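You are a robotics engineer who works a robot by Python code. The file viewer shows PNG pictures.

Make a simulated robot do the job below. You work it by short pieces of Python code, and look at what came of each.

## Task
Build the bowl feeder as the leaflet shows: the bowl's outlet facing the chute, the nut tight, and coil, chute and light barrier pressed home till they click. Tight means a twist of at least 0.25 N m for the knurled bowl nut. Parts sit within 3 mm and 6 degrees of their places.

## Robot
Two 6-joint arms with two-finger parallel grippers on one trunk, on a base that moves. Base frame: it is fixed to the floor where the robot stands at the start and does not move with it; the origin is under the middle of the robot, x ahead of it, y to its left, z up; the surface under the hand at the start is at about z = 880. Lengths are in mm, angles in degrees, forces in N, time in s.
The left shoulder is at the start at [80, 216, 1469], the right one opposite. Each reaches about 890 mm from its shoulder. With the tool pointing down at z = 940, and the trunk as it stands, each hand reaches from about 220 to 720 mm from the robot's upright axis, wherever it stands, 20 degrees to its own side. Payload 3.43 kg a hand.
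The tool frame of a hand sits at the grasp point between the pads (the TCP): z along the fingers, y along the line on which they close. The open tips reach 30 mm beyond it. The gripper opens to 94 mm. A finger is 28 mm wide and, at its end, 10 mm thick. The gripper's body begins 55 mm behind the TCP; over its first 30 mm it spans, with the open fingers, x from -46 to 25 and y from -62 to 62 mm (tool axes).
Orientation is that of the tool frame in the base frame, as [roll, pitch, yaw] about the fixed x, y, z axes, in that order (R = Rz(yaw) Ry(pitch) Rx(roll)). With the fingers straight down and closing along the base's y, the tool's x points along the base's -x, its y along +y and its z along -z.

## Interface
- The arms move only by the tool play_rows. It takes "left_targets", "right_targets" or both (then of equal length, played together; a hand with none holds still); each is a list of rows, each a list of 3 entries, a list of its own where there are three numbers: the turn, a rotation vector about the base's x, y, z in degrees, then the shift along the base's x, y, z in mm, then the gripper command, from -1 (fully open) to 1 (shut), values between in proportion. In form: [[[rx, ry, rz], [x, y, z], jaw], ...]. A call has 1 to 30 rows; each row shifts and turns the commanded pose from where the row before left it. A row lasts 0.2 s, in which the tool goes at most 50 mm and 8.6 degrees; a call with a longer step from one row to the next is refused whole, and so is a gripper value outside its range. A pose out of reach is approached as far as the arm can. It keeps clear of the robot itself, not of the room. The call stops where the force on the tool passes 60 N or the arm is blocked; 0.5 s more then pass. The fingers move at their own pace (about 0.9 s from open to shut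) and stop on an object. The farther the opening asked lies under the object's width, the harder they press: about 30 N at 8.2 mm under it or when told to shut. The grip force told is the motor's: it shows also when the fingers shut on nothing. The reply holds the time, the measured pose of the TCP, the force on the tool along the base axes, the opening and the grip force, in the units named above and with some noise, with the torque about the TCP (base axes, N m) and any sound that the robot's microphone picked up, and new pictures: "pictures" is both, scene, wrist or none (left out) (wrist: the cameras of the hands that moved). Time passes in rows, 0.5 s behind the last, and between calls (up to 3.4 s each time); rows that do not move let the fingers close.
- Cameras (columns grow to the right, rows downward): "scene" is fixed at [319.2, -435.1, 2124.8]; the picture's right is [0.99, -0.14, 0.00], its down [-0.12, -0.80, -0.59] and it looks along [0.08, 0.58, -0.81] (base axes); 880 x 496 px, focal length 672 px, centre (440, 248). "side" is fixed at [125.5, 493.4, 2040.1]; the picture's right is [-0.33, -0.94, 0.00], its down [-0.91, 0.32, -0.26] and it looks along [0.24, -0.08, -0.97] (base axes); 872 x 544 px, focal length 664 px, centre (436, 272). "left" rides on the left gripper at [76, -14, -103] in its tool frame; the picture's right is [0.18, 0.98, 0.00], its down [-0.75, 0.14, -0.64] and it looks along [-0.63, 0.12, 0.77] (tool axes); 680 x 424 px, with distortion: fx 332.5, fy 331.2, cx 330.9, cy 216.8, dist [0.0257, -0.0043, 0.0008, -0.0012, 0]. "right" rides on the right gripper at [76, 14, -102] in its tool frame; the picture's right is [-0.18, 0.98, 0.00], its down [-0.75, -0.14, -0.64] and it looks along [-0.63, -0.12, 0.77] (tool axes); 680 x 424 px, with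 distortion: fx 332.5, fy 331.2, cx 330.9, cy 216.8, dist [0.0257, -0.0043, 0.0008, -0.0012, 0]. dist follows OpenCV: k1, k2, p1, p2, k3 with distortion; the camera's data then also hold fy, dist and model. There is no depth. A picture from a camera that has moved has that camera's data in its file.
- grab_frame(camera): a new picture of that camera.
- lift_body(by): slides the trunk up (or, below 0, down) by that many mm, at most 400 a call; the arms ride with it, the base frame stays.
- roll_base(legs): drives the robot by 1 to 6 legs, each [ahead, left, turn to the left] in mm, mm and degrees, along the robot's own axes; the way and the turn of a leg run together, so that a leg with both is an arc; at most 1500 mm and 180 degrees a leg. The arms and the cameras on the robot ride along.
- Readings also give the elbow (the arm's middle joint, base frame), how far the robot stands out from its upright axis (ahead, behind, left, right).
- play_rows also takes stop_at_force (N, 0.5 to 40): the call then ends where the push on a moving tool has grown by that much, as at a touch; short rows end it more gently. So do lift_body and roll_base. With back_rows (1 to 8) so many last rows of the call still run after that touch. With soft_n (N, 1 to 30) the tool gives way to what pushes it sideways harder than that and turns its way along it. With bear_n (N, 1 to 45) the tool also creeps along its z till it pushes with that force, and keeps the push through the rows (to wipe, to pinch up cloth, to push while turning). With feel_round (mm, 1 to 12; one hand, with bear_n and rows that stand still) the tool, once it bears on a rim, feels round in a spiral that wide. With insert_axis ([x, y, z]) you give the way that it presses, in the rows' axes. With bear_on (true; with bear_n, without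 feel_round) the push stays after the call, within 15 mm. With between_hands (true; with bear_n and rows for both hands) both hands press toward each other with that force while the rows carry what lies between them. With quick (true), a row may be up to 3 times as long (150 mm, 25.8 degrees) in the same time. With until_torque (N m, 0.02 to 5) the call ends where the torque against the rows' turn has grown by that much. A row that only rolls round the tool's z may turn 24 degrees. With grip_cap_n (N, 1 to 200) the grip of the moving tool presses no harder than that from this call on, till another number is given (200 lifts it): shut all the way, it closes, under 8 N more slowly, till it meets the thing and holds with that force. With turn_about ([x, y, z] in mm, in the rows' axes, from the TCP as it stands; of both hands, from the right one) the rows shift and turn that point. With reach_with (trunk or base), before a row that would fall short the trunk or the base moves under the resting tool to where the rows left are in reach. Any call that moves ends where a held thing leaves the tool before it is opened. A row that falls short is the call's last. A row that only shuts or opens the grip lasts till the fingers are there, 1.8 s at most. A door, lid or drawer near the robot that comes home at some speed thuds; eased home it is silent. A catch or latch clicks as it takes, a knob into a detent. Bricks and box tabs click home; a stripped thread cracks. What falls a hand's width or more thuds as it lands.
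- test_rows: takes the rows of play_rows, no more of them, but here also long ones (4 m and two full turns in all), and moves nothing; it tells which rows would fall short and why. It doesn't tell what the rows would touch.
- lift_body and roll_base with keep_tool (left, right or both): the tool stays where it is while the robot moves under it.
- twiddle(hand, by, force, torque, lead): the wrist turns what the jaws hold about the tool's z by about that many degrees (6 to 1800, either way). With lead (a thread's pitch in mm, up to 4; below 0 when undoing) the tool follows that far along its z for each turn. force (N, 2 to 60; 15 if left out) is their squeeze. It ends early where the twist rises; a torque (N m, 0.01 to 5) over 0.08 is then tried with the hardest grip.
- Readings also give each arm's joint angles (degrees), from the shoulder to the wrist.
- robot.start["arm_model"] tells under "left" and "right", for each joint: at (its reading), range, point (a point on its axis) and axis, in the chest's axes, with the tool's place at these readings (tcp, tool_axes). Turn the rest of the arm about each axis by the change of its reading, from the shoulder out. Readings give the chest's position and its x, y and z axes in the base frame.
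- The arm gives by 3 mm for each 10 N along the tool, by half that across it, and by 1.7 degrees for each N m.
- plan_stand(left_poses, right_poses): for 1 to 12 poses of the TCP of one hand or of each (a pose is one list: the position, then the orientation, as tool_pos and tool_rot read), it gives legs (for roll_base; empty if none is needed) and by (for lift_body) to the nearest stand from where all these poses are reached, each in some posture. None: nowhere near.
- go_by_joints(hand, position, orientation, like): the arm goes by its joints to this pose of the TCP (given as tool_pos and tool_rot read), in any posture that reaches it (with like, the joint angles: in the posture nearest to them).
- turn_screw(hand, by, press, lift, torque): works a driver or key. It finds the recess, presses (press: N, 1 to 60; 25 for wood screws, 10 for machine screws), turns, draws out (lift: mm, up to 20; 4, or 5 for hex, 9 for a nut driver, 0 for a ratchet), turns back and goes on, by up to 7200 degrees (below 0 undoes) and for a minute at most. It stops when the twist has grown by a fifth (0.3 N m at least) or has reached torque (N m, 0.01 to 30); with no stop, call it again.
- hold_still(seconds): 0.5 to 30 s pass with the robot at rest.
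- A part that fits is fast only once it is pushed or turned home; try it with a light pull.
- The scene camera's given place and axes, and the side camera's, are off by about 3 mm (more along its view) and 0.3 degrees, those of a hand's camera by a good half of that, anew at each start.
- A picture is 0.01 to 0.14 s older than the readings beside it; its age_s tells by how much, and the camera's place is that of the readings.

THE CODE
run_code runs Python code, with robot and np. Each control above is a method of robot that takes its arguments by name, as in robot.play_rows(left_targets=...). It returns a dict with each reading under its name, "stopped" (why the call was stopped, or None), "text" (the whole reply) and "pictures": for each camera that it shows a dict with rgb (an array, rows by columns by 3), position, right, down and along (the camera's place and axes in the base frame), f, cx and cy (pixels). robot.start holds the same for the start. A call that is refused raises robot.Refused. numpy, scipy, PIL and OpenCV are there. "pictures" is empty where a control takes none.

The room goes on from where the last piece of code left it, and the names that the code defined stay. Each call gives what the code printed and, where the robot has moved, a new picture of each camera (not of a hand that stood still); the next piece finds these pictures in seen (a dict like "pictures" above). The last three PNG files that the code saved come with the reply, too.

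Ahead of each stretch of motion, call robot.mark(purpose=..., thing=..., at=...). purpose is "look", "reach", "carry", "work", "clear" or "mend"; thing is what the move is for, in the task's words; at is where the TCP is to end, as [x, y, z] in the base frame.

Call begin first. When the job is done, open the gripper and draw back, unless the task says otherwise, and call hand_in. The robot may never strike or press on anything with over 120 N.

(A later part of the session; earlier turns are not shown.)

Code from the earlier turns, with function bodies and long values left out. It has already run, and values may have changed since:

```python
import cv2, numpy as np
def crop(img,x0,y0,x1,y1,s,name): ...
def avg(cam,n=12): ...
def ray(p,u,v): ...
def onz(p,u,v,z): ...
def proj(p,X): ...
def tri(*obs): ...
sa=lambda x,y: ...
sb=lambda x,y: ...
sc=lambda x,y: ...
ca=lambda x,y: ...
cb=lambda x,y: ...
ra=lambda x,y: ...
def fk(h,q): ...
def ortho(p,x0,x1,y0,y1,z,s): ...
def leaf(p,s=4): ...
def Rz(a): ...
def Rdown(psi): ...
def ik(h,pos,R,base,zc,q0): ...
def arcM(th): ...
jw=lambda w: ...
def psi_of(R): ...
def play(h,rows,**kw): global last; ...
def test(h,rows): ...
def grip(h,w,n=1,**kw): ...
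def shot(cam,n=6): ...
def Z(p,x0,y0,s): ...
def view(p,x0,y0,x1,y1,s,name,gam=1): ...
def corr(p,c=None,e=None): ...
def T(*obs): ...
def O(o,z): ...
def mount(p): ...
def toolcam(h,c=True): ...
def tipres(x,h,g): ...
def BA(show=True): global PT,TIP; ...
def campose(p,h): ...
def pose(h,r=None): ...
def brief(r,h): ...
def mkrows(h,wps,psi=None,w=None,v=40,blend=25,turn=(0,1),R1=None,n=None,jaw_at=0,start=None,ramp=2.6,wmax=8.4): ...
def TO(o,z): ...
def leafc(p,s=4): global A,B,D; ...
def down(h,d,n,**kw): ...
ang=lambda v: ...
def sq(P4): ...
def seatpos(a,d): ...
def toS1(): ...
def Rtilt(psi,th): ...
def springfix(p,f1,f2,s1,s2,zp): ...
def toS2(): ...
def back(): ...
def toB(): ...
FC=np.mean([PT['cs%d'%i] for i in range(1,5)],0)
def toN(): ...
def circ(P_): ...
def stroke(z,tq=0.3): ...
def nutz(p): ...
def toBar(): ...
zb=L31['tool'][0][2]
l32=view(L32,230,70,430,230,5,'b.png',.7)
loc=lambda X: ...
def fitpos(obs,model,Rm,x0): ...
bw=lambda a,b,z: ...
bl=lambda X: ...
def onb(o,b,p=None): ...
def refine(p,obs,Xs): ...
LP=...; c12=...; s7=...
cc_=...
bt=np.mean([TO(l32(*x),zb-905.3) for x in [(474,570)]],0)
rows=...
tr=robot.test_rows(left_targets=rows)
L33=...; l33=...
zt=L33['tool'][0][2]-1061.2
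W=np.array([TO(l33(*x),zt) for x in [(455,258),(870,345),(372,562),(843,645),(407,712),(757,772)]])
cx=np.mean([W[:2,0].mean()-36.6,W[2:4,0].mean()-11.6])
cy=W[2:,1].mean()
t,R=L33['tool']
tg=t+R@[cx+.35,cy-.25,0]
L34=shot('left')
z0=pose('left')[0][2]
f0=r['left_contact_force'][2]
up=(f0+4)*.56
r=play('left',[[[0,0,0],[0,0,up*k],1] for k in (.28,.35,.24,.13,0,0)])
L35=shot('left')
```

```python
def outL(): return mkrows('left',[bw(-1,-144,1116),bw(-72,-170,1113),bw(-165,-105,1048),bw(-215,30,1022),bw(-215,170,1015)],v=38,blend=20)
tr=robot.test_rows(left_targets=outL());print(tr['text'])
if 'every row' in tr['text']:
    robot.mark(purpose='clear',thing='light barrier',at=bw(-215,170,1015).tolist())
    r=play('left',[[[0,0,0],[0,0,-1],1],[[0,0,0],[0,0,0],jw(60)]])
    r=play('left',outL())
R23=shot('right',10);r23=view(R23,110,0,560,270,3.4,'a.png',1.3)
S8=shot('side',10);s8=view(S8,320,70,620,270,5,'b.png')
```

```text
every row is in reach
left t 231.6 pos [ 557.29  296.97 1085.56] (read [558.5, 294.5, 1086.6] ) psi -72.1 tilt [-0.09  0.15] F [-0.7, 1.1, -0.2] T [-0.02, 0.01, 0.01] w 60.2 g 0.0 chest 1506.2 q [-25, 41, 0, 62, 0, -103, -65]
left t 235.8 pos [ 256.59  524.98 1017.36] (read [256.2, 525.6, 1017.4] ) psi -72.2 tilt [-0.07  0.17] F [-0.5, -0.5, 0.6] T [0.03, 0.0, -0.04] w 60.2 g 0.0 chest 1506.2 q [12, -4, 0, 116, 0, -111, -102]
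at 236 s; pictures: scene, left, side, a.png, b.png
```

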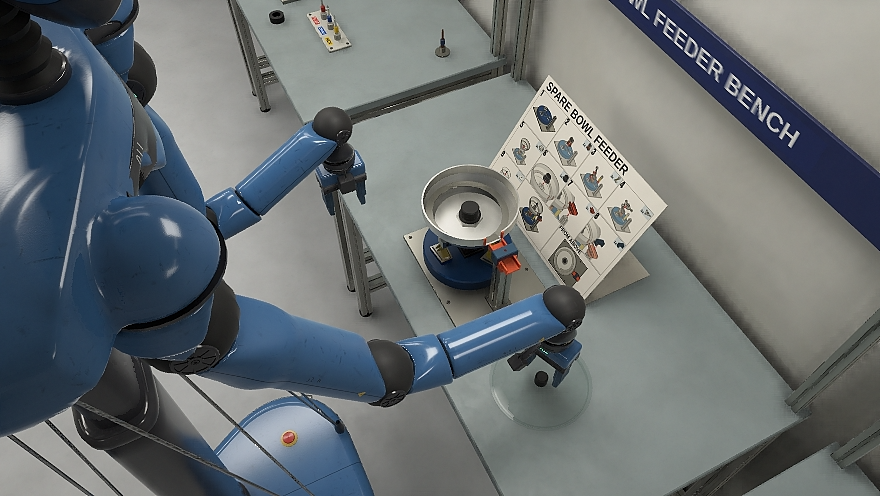

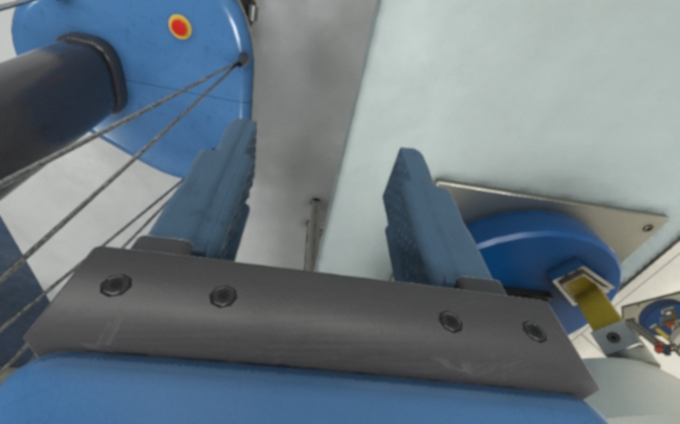

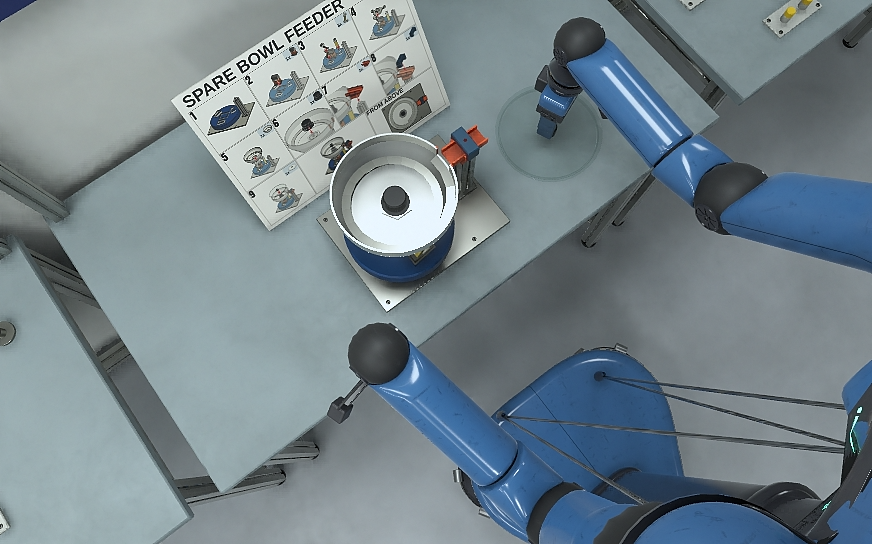

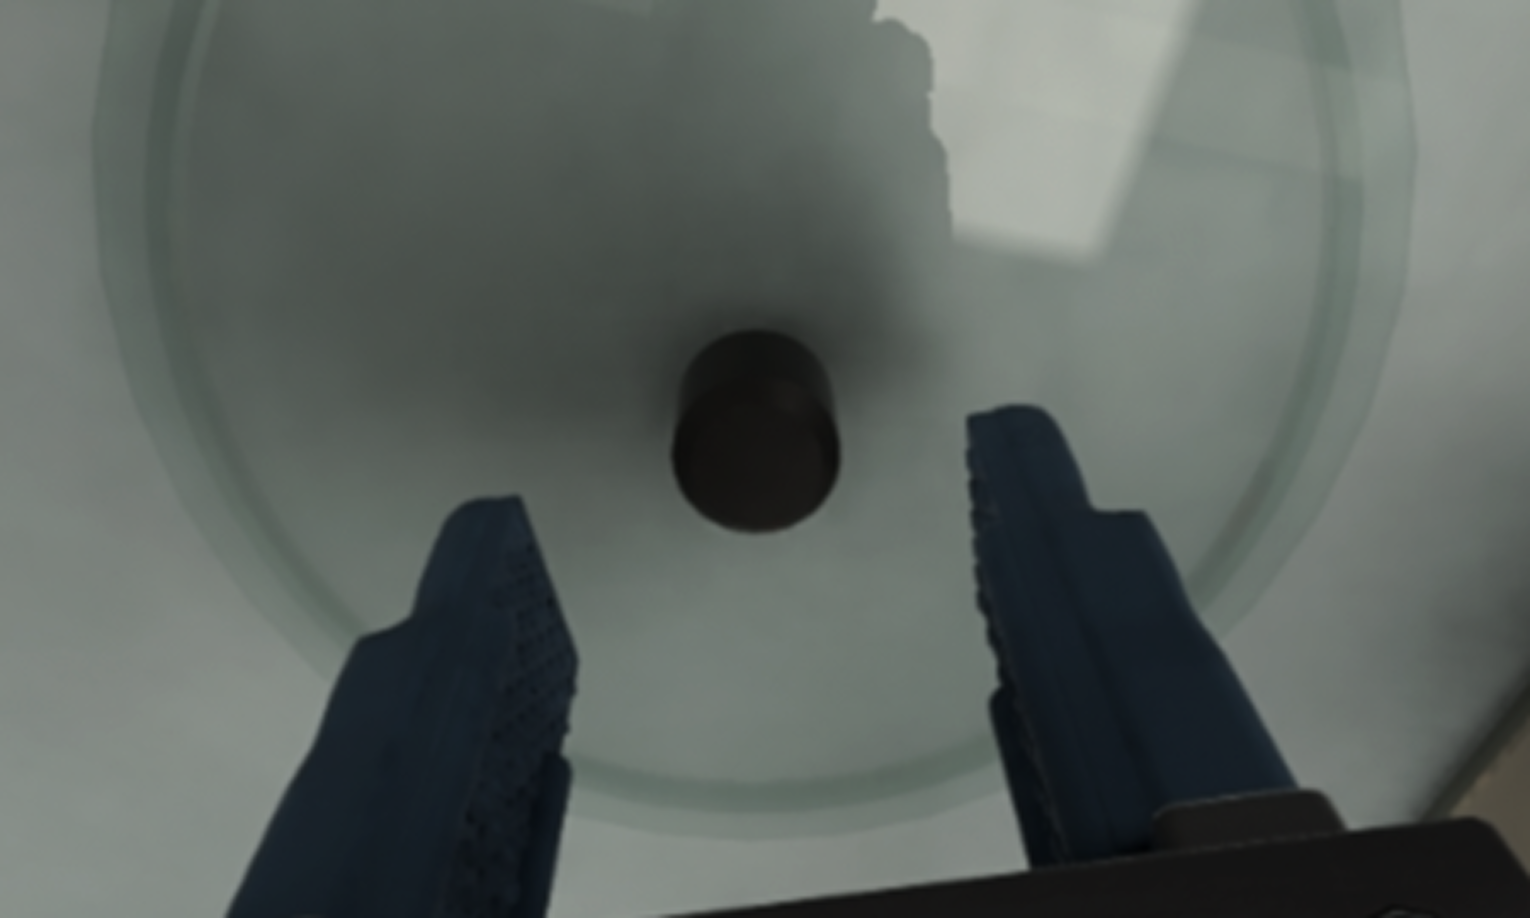

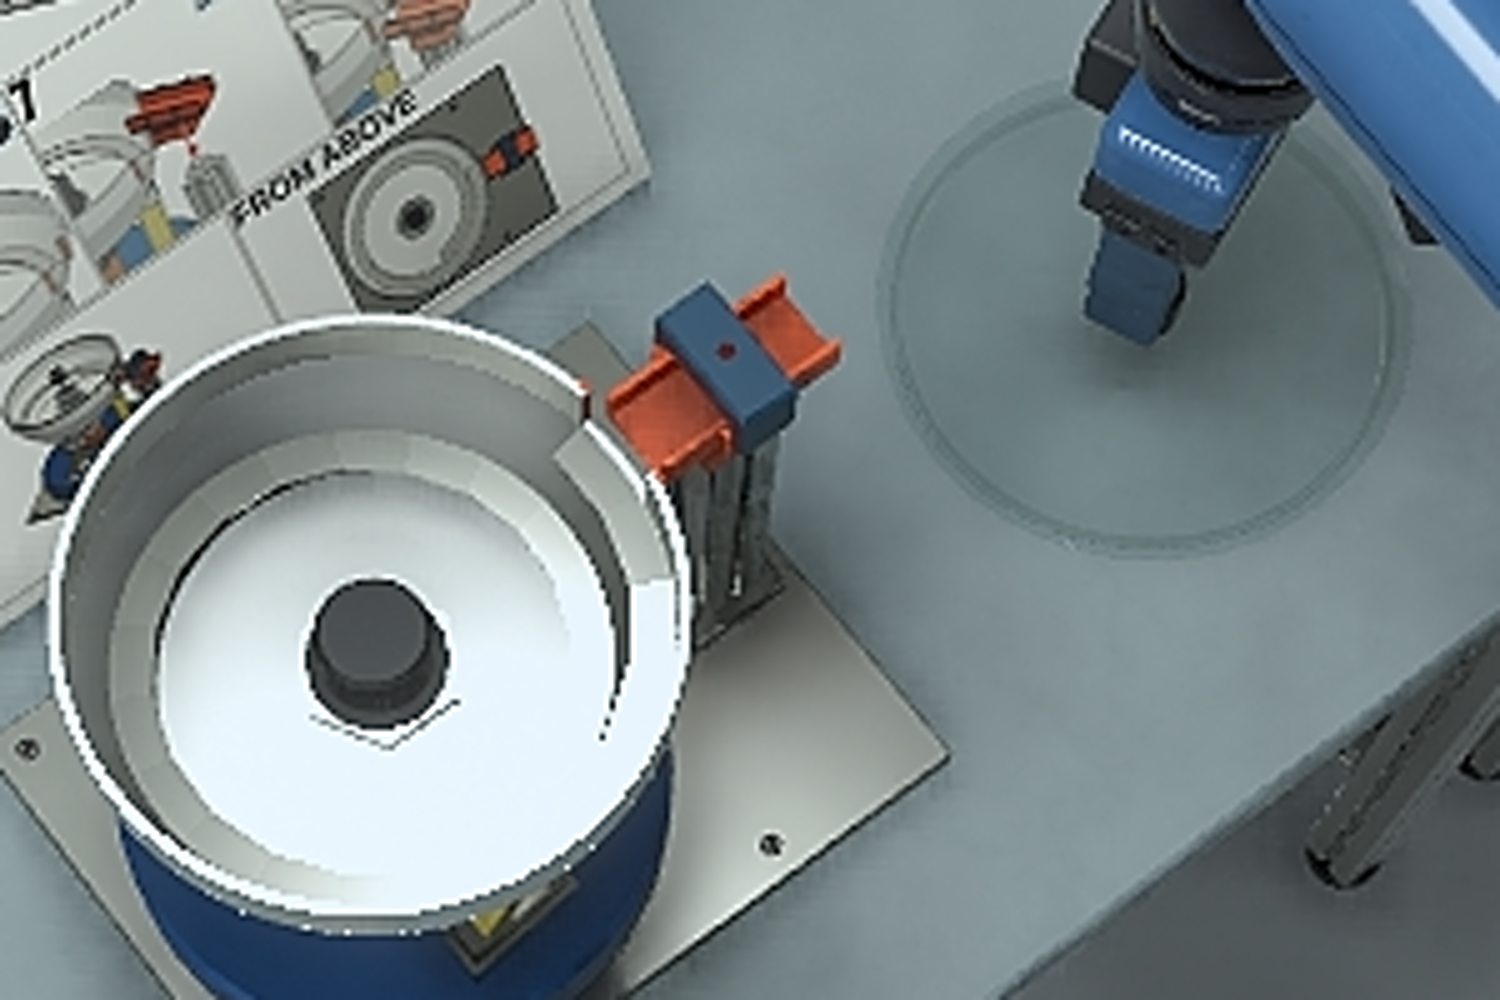

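```python
outer=[(107,10),(92,150),(105,320),(200,545),(330,675),(760,838),(980,790),(1290,540),(1400,310),(1416,150),(1402,20)]
lip=[(170,10),(146,160),(160,320),(235,530),(760,812),(1250,560),(1350,300),(1362,180)]
for z in (885,888): print(z,circ([O(r23(*x),z) for x in outer]),circ([O(r23(*x),z-2) for x in lip]))
kn=O(r23(756,460),908.4);print('knob',kn,LP)
print('rim',circ([O(s8(*x),1072.5) for x in [(370,313),(150,395),(48,610),(130,825),(370,918),(610,815),(692,610),(540,355)]]),FC)
lp=(kn[:2]+LP[:2])/2
robot.mark(purpose='reach',thing='lid',at=[*lp,921])
r=play('right',mkrows('right',[[*lp,945],[*lp,921]],psi=40,w=42,v=12,blend=5,ramp=2))
r=grip('right',0)
R24=shot('right',8);r24=view(R24,0,0,680,300,2.3,'a.png',1.2);zl=R24['tool'][0][2]
p0=R24['tool'][0]
rows=mkrows('right',[[p0[0],p0[1],960],bw(48,-330,1134),bw(25,-150,1135),bw(0,0,1132),bw(0,0,1123)],psi=40,v=24,blend=35,ramp=4)
tr=robot.test_rows(right_targets=rows);print(len(rows),tr['text'])
pp=p0+np.cumsum([x[1] for x in rows],0);print(np.round([bl(x) for x in pp[7:18]]).tolist())
```

```text
885 (array([607.11, 102.54]), np.float64(103.55761516077597)) (array([608.2 , 103.61]), np.float64(97.4724395351333))
888 (array([606.  , 101.91]), np.float64(101.86344640420735)) (array([607.08, 102.97]), np.float64(95.89502624153826))
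knob [606.69 102.93 908.4 ] [606.11 102.57 908.64]
rim (array([513.58, 430.9 ]), np.float64(100.68478141086847)) [513.92 432.02 926.3 ]
right t 237.3 pos [605.2  102.08 919.23] (read [605.9, 102.7, 920.6] ) psi 39.9 tilt [-0.31 -0.15] F [-1.0, 0.7, 0.2] T [0.0, 0.01, -0.01] w 42.1 g 0.1 chest 1506.2 q [1, 30, 0, 52, 0, -82, -24]
right t 238.2 pos [605.67 103.9  919.53] (read [604.8, 103.0, 920.8] ) psi 40.0 tilt [-0.29 -0.04] F [-0.1, 0.32, 0.76] T [0.04, -0.04, 0.0] w 24.8 g 29.7 chest 1506.2 q [1, 30, 0, 52, 0, -82, -24]
27 every row is in reach
[[21.0, -335.0, 1059.0], [29.0, -333.0, 1081.0], [37.0, -332.0, 1103.0], [44.0, -323.0, 1124.0], [44.0, -302.0, 1134.0], [41.0, -279.0, 1134.0], [38.0, -255.0, 1134.0], [35.0, -232.0, 1135.0], [32.0, -208.0, 1135.0], [29.0, -184.0, 1135.0], [26.0, -161.0, 1135.0]]
at 238 s; pictures: scene, right, side, a.png
```

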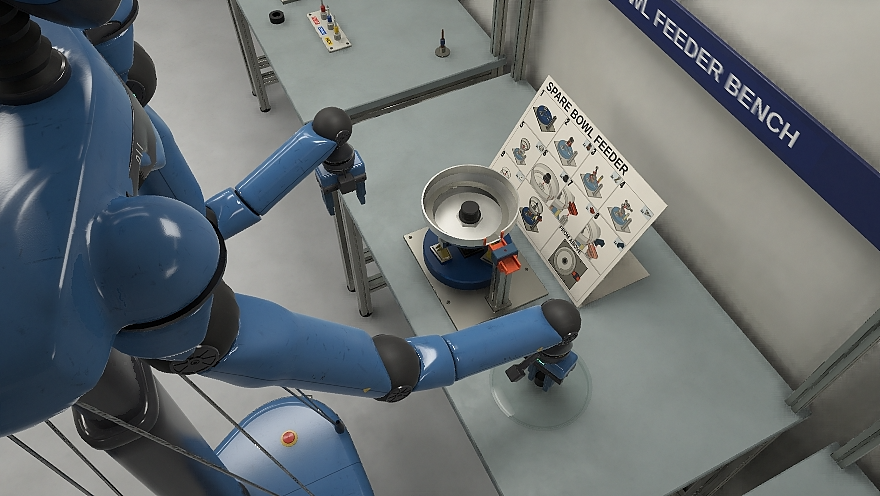

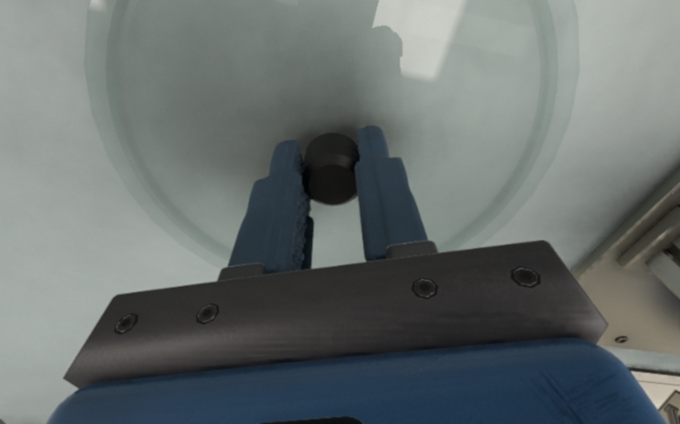

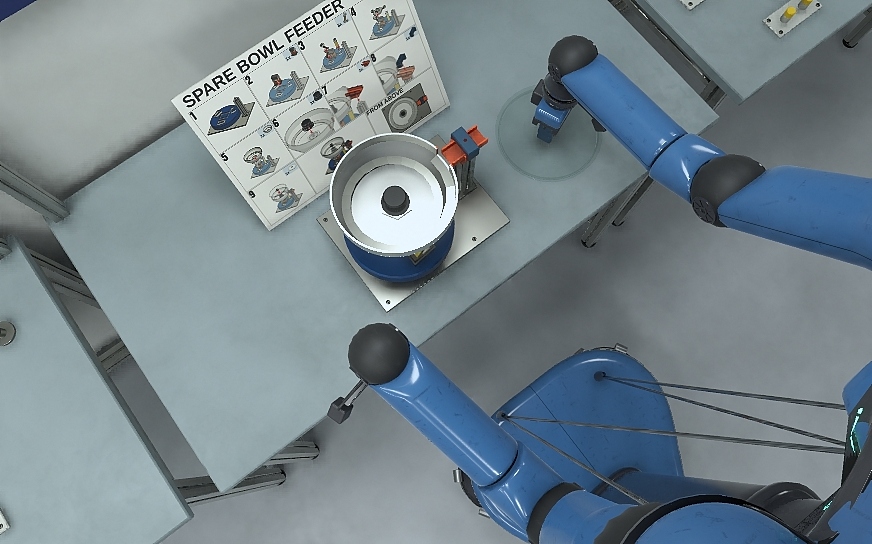

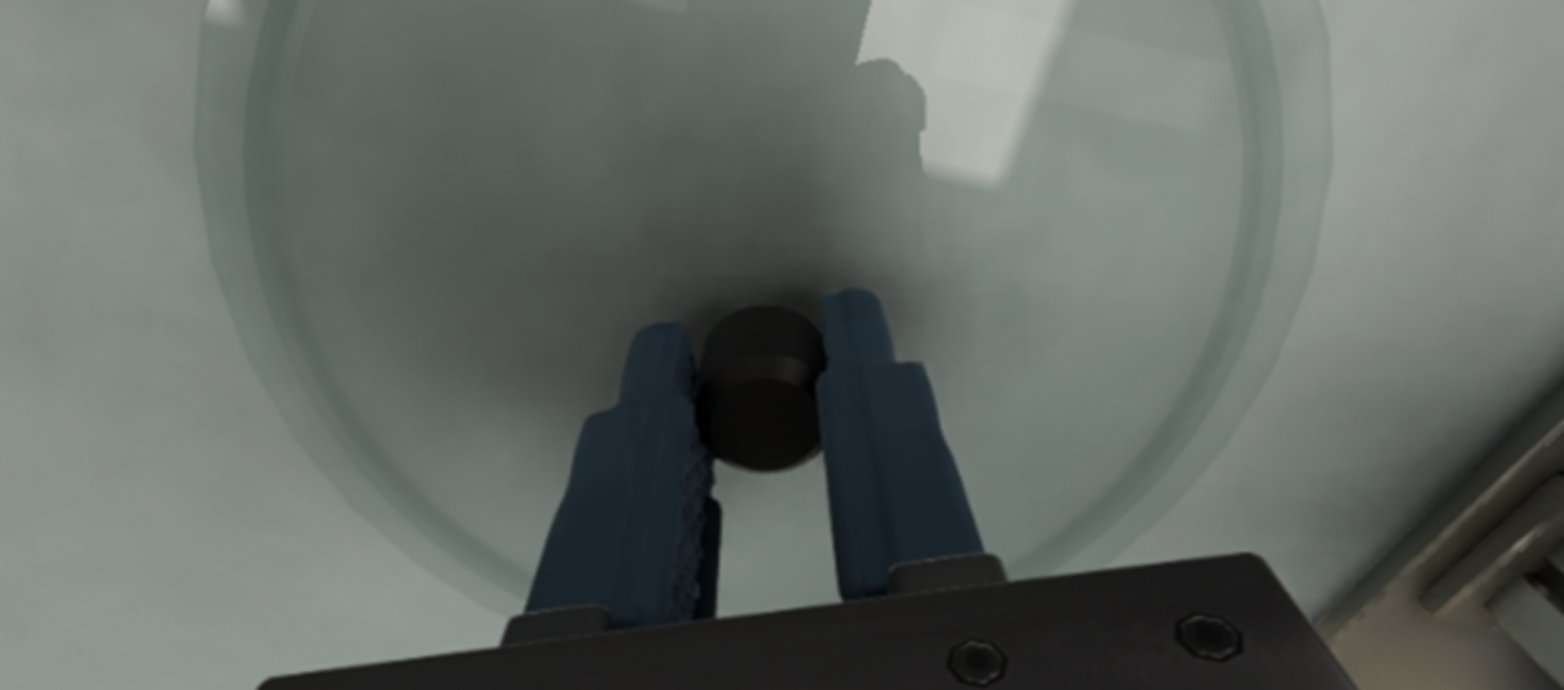

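```python
p,R=pose('right');print(p,R)
print(len(rows))
q=p.copy()
for r in rows:
    q=q+np.array(r[1]);print(np.round(r[0],1),np.round(q,1),r[2])
```

```text
[605.67 103.9  919.53] [[-0.77 -0.64 -0.01]
 [-0.64  0.77 -0.  ]
 [ 0.    0.   -1.  ]]
27
[ 0. -0.  0.] [605.7 103.9 923.1] 1.0
[ 0. -0.  0.] [605.7 103.9 932.6] 1.0
[ 0. -0.  0.] [606.1 104.1 948. ] 1.0
[ 0. -0.  0.] [609.6 105.9 969. ] 1.0
[ 0. -0.  0.] [615.9 109.2 991.7] 1.0
[ 0. -0.  0.] [ 623.   112.9 1014. ] 1.0
[ 0. -0.  0.] [ 630.2  116.7 1036.4] 1.0
[ 0. -0.  0.] [ 637.4  120.4 1058.7] 1.0
[ 0. -0.  0.] [ 644.6  124.1 1081.1] 1.0
[ 0. -0.  0.] [ 651.7  128.  1103.4] 1.0
[ 0. -0.  0.] [ 655.3  137.9 1124.2] 1.0
[ 0. -0.  0.] [ 649.5  158.2 1133.7] 1.0
[ 0. -0.  0.] [ 639.5  179.8 1134.3] 1.0
[ 0. -0.  0.] [ 629.3  201.2 1134.4] 1.0
[ 0. -0.  0.] [ 619.2  222.7 1134.5] 1.0
[ 0. -0.  0.] [ 609.   244.2 1134.7] 1.0
[ 0. -0.  0.] [ 598.9  265.7 1134.8] 1.0
[ 0. -0.  0.] [ 588.6  287.1 1134.8] 1.0
[ 0. -0.  0.] [ 578.   308.4 1134.7] 1.0
[ 0. -0.  0.] [ 567.2  329.5 1134.3] 1.0
[ 0. -0.  0.] [ 556.2  350.6 1133.8] 1.0
[ 0. -0.  0.] [ 545.3  371.7 1133.3] 1.0
[ 0. -0.  0.] [ 534.3  392.8 1132.9] 1.0
[ 0. -0.  0.] [ 524.5  411.7 1132.3] 1.0
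[ 0. -0.  0.] [ 517.4  425.4 1130.8] 1.0
[ 0. -0.  0.] [ 513.9  432.  1126.6] 1.0
[ 0. -0.  0.] [ 513.9  432.  1123. ] 1.0
at 238 s; pictures: none, as the robot has not moved
```

```python
robot.mark(purpose='carry',thing='lid',at=[float(FC[0]),float(FC[1]),1108])
r=play('right',rows)
R25=shot('right');S25=shot('side');C25=shot('scene')
r25=view(R25,0,0,680,424,2,'a.png')
print(pose('right'))
```

```text
right t 243.9 pos [ 514.25  429.75 1123.41] (read [512.6, 429.4, 1123.8] ) psi 39.9 tilt [0.21 0.24] F [-0.1, 0.5, -2.9] T [-0.03, 0.01, -0.03] w 24.8 g 29.8 chest 1506.2 q [-32, 50, 0, 51, 0, -101, 10]
(array([ 514.25,  429.75, 1123.41]), array([[-0.77, -0.64,  0.  ],
       [-0.64,  0.77,  0.  ],
       [-0.01,  0.  , -1.  ]]))
at 244 s; pictures: scene, right, side, a.png
```

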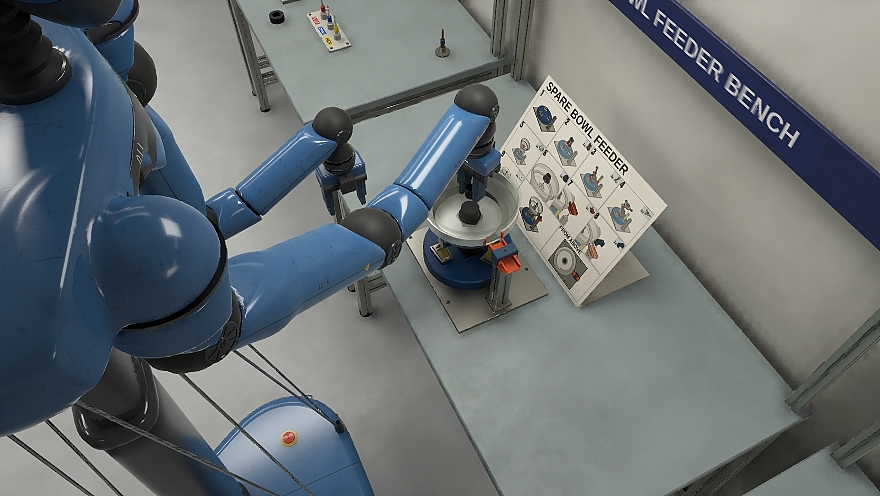

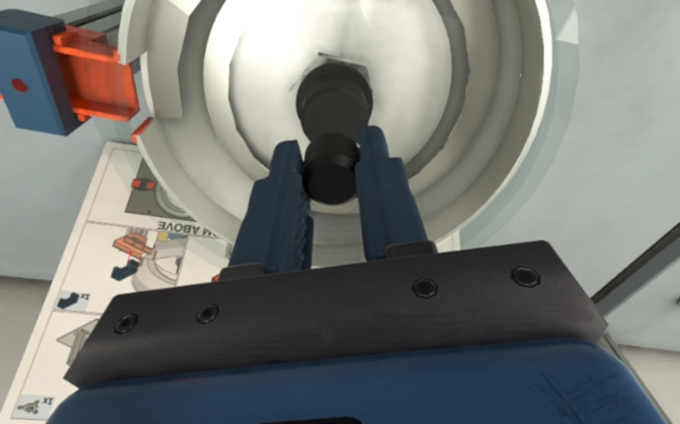

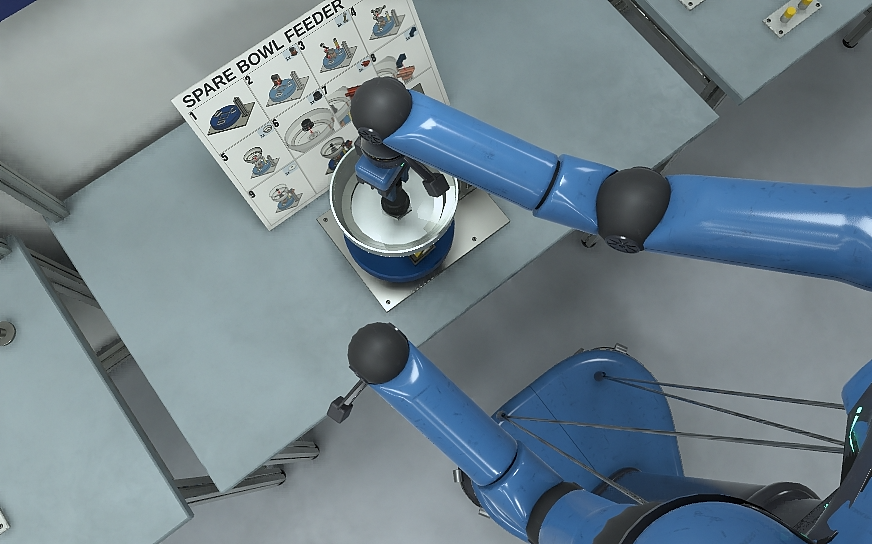

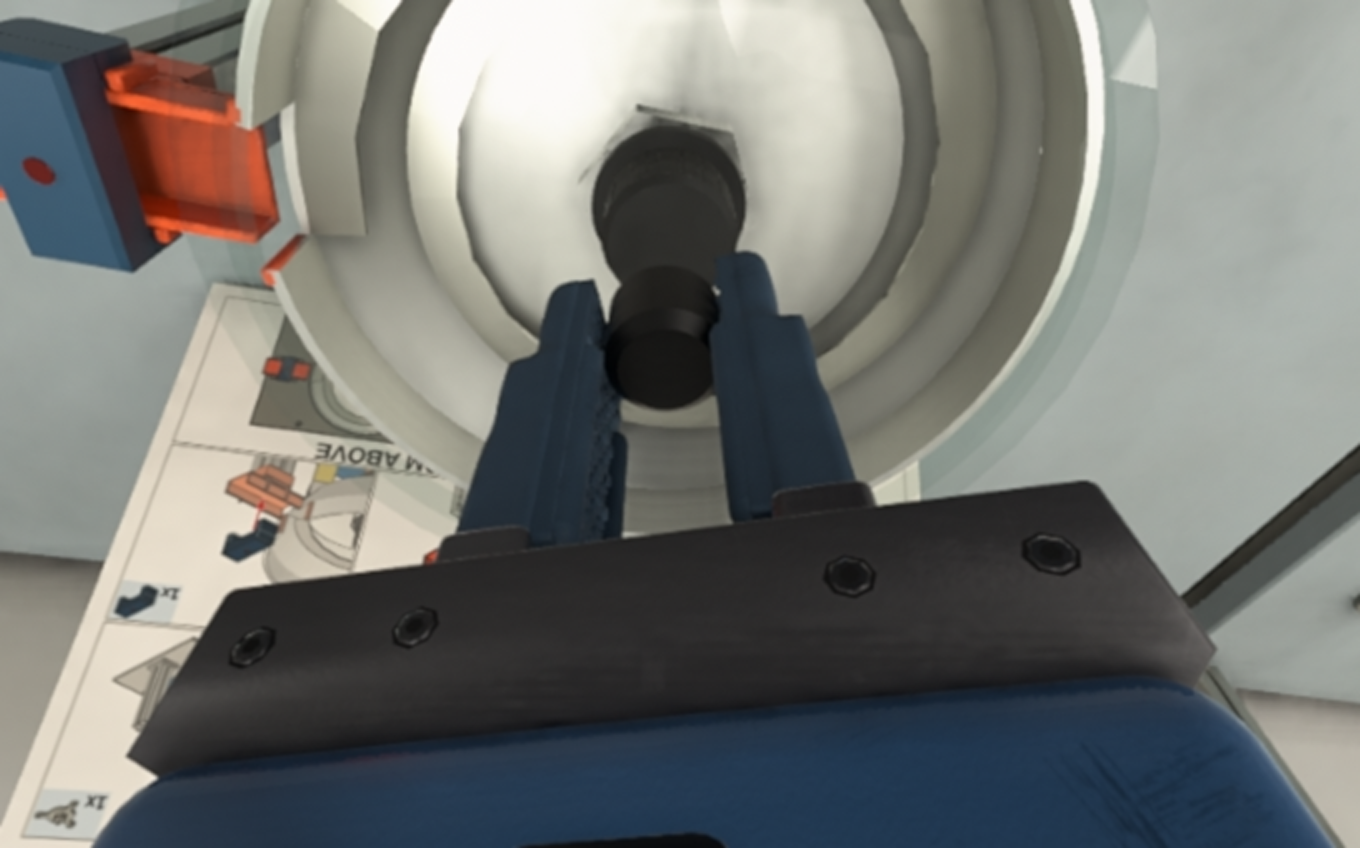

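```python
from PIL import Image
def viewc(p,x0,y0,x1,y1,s,name,lo,hi):
    q=dict(p);q['rgb']=np.clip((p['rgb'].astype(float)-lo)/(hi-lo)*255,0,255).astype(np.uint8)
    crop(q['rgb'],x0,y0,x1,y1,s,name);return Z(p,x0,y0,s)
ra=viewc(R25,400,0,680,270,4,'a.png',110,230)
rb=viewc(R25,40,0,320,290,4,'b.png',60,230)
sa=view(S25,310,110,490,290,6,'c.png')
```

```text
at 244 s; pictures: a.png, b.png, c.png
```

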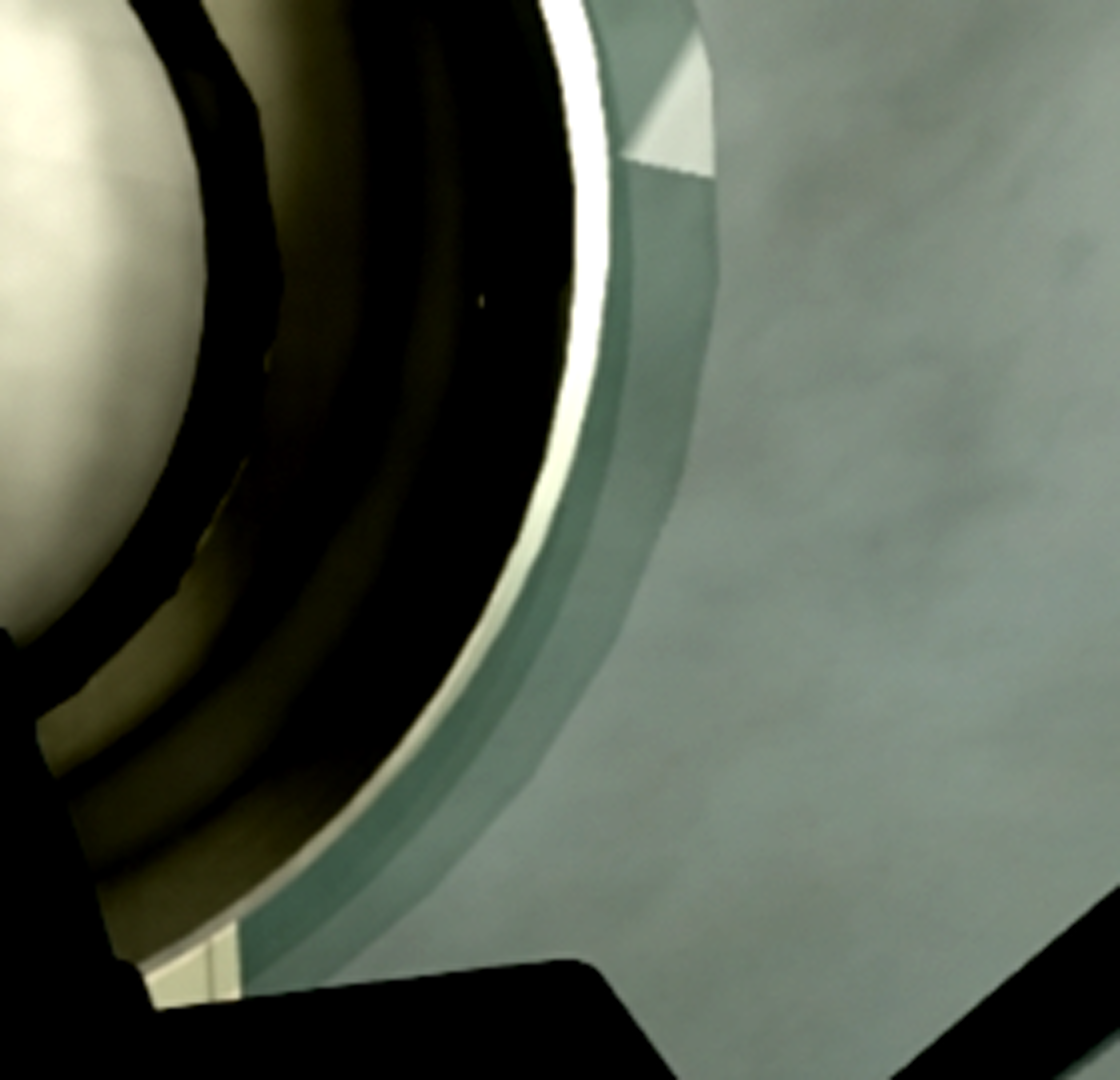

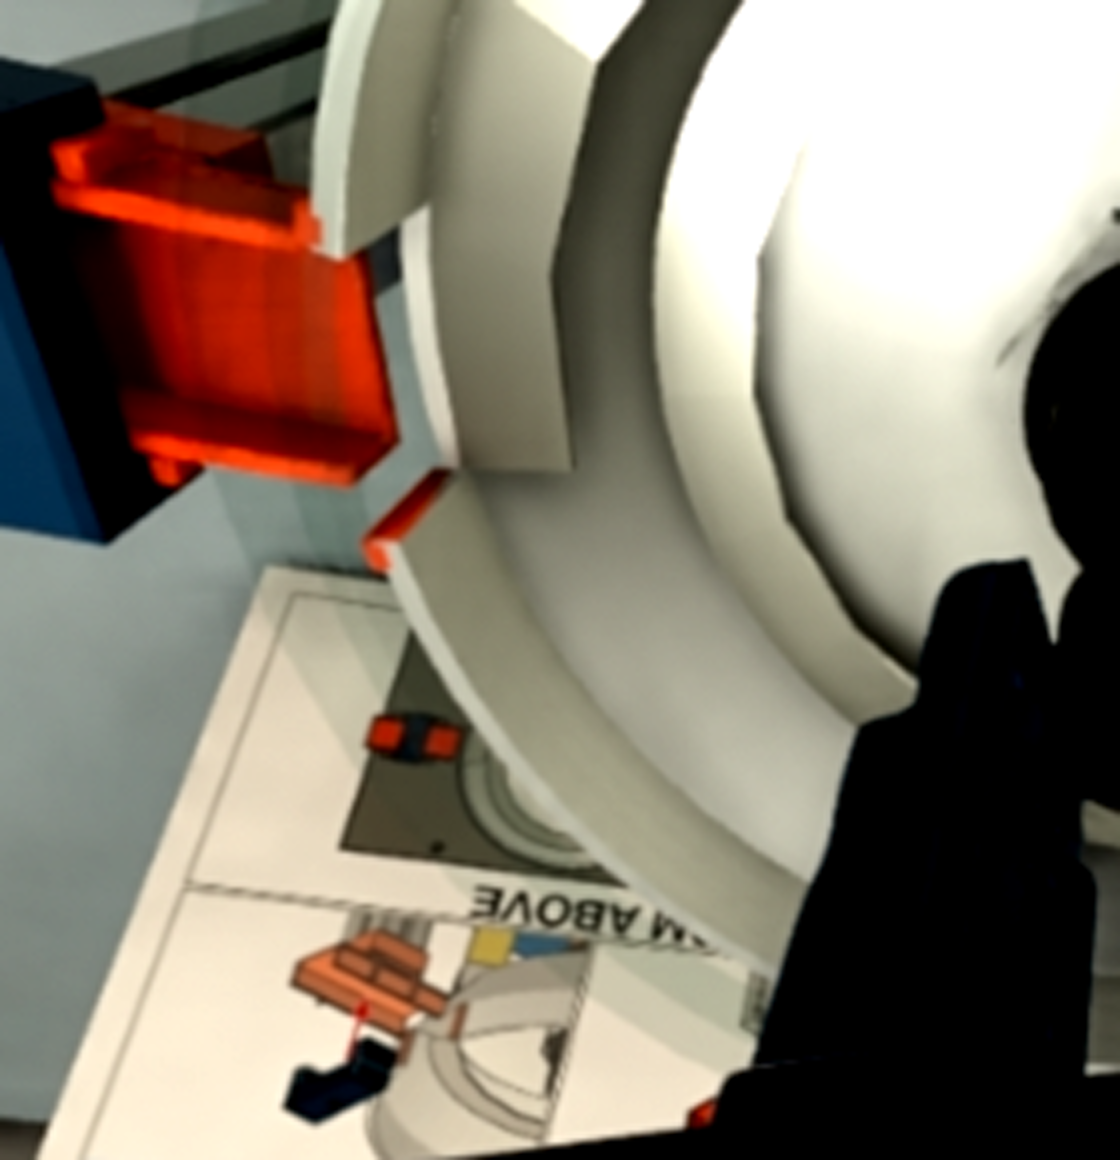

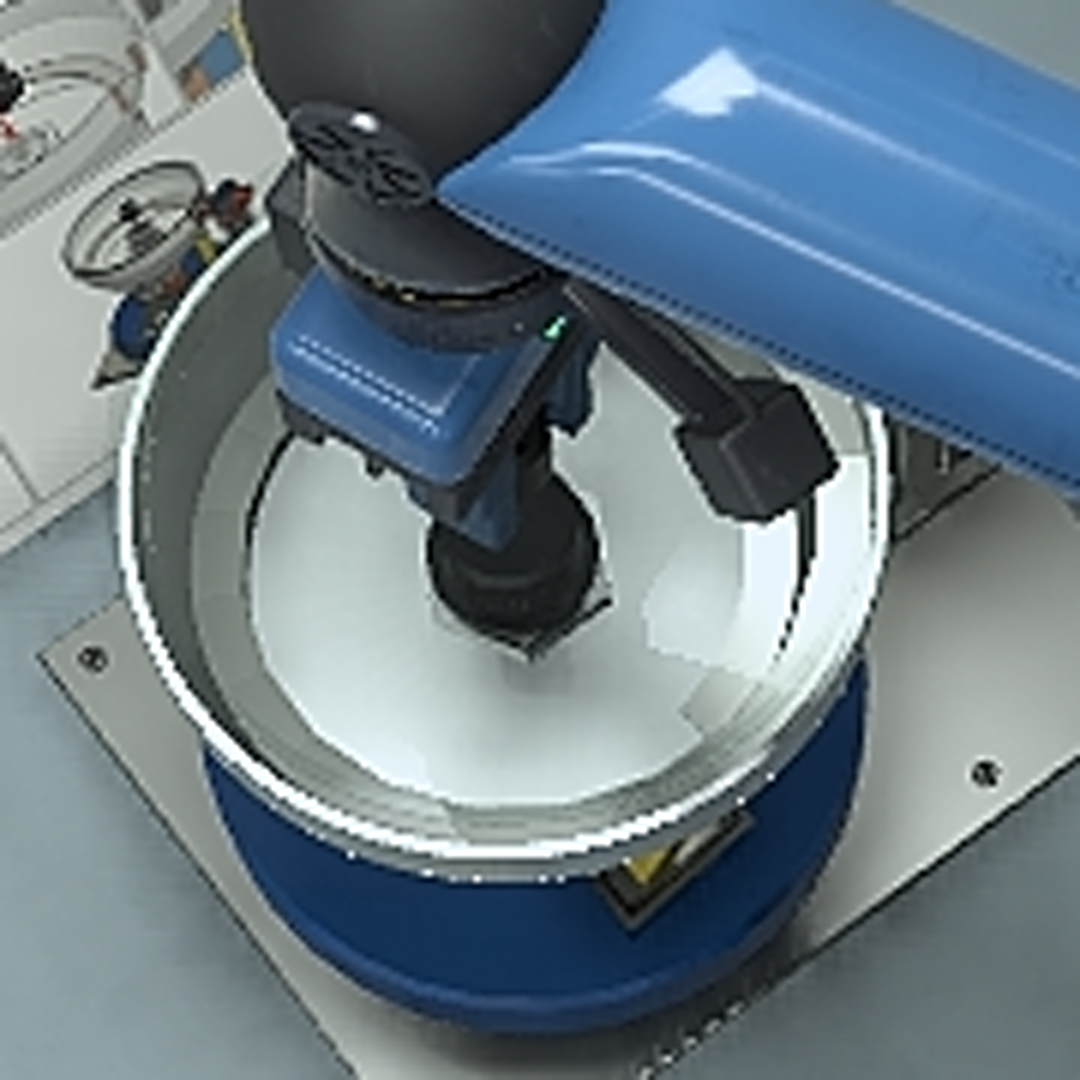

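```python
rim=[ra(587,5),ra(610,160),ra(608,300),ra(578,450),ra(517,600),ra(420,750),ra(300,873),ra(160,972),rb(335,5),rb(312,160),rb(405,610),rb(490,755),rb(600,875),rb(745,980)]
rin=[ra(541,5),ra(575,190),ra(568,340),ra(530,510),ra(455,660),rb(378,10),rb(347,170),rb(343,245),rb(405,550),rb(470,690),rb(560,810),rb(680,915)]
lo=[ra(688,5),ra(712,70),ra(716,180),ra(719,280),ra(682,480),ra(618,640),ra(530,780),ra(432,895),ra(335,985),rb(172,20),rb(165,110),rb(215,490),rb(248,565),rb(285,660),rb(345,755),rb(595,1010),rb(740,1085)]
li=[ra(625,155),ra(633,280),ra(618,420),ra(570,580),ra(490,730),ra(380,865),ra(262,975)]
for z in (1070,1072.5,1075):
    print(z,circ([O(o,z) for o in rim]),circ([O(o,z) for o in rin]))
for z in (1086,1088,1090,1092,1094):
    print(z,circ([O(o,z) for o in lo]))
print([np.round(O(o,1082.5),1) for o in li])
```

```text
1070 (array([516.07, 431.81]), np.float64(102.08570021089677)) (array([516.05, 431.92]), np.float64(98.59593202655917))
1072.5 (array([514.96, 431.15]), np.float64(100.45050478578814)) (array([514.94, 431.26]), np.float64(97.01663525285551))
1075 (array([513.85, 430.49]), np.float64(98.81530936067865)) (array([513.83, 430.6 ]), np.float64(95.4373384791544))
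1086 (array([518.24, 431.67]), np.float64(106.48940660802047))
1088 (array([517.22, 431.09]), np.float64(104.96895136924714))
1090 (array([516.2, 430.5]), np.float64(103.44849613046816))
1092 (array([515.18, 429.91]), np.float64(101.928040891691))
1094 (array([514.16, 429.33]), np.float64(100.40758565291601))
[array([ 431.4,  482. , 1082.5]), array([ 438.5,  492.7, 1082.5]), array([ 448.8,  504.1, 1082.5]), array([ 464.4,  516. , 1082.5]), array([ 483.8,  525.2, 1082.5]), array([ 507.1,  530.4, 1082.5]), array([ 531.5,  531.6, 1082.5])]
at 244 s; pictures: none, as the robot has not moved
```

```python
r=play('right',[[[0,0,0],[-0.1,1.0,-3.5],1.0],[[0,0,0],[-0.1,0.7,-3.5],1.0]])
R26=shot('right')
ra=viewc(R26,400,0,680,270,4,'a.png',110,230)
rb=viewc(R26,40,0,320,290,4,'b.png',60,230)
print(pose('right'))
```

```text
right t 244.8 pos [ 514.37  430.92 1116.44] (read [514.3, 431.0, 1116.5] ) psi 39.9 tilt [0.35 0.19] F [-0.7, 0.0, -0.9] T [-0.01, 0.01, -0.02] w 24.8 g 30.1 chest 1506.2 q [-32, 51, 0, 49, 0, -99, 10]
(array([ 514.37,  430.92, 1116.44]), array([[-0.77, -0.64,  0.01],
       [-0.64,  0.77,  0.  ],
       [-0.01, -0.  , -1.  ]]))
at 245 s; pictures: scene, right, side, a.png, b.png
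```

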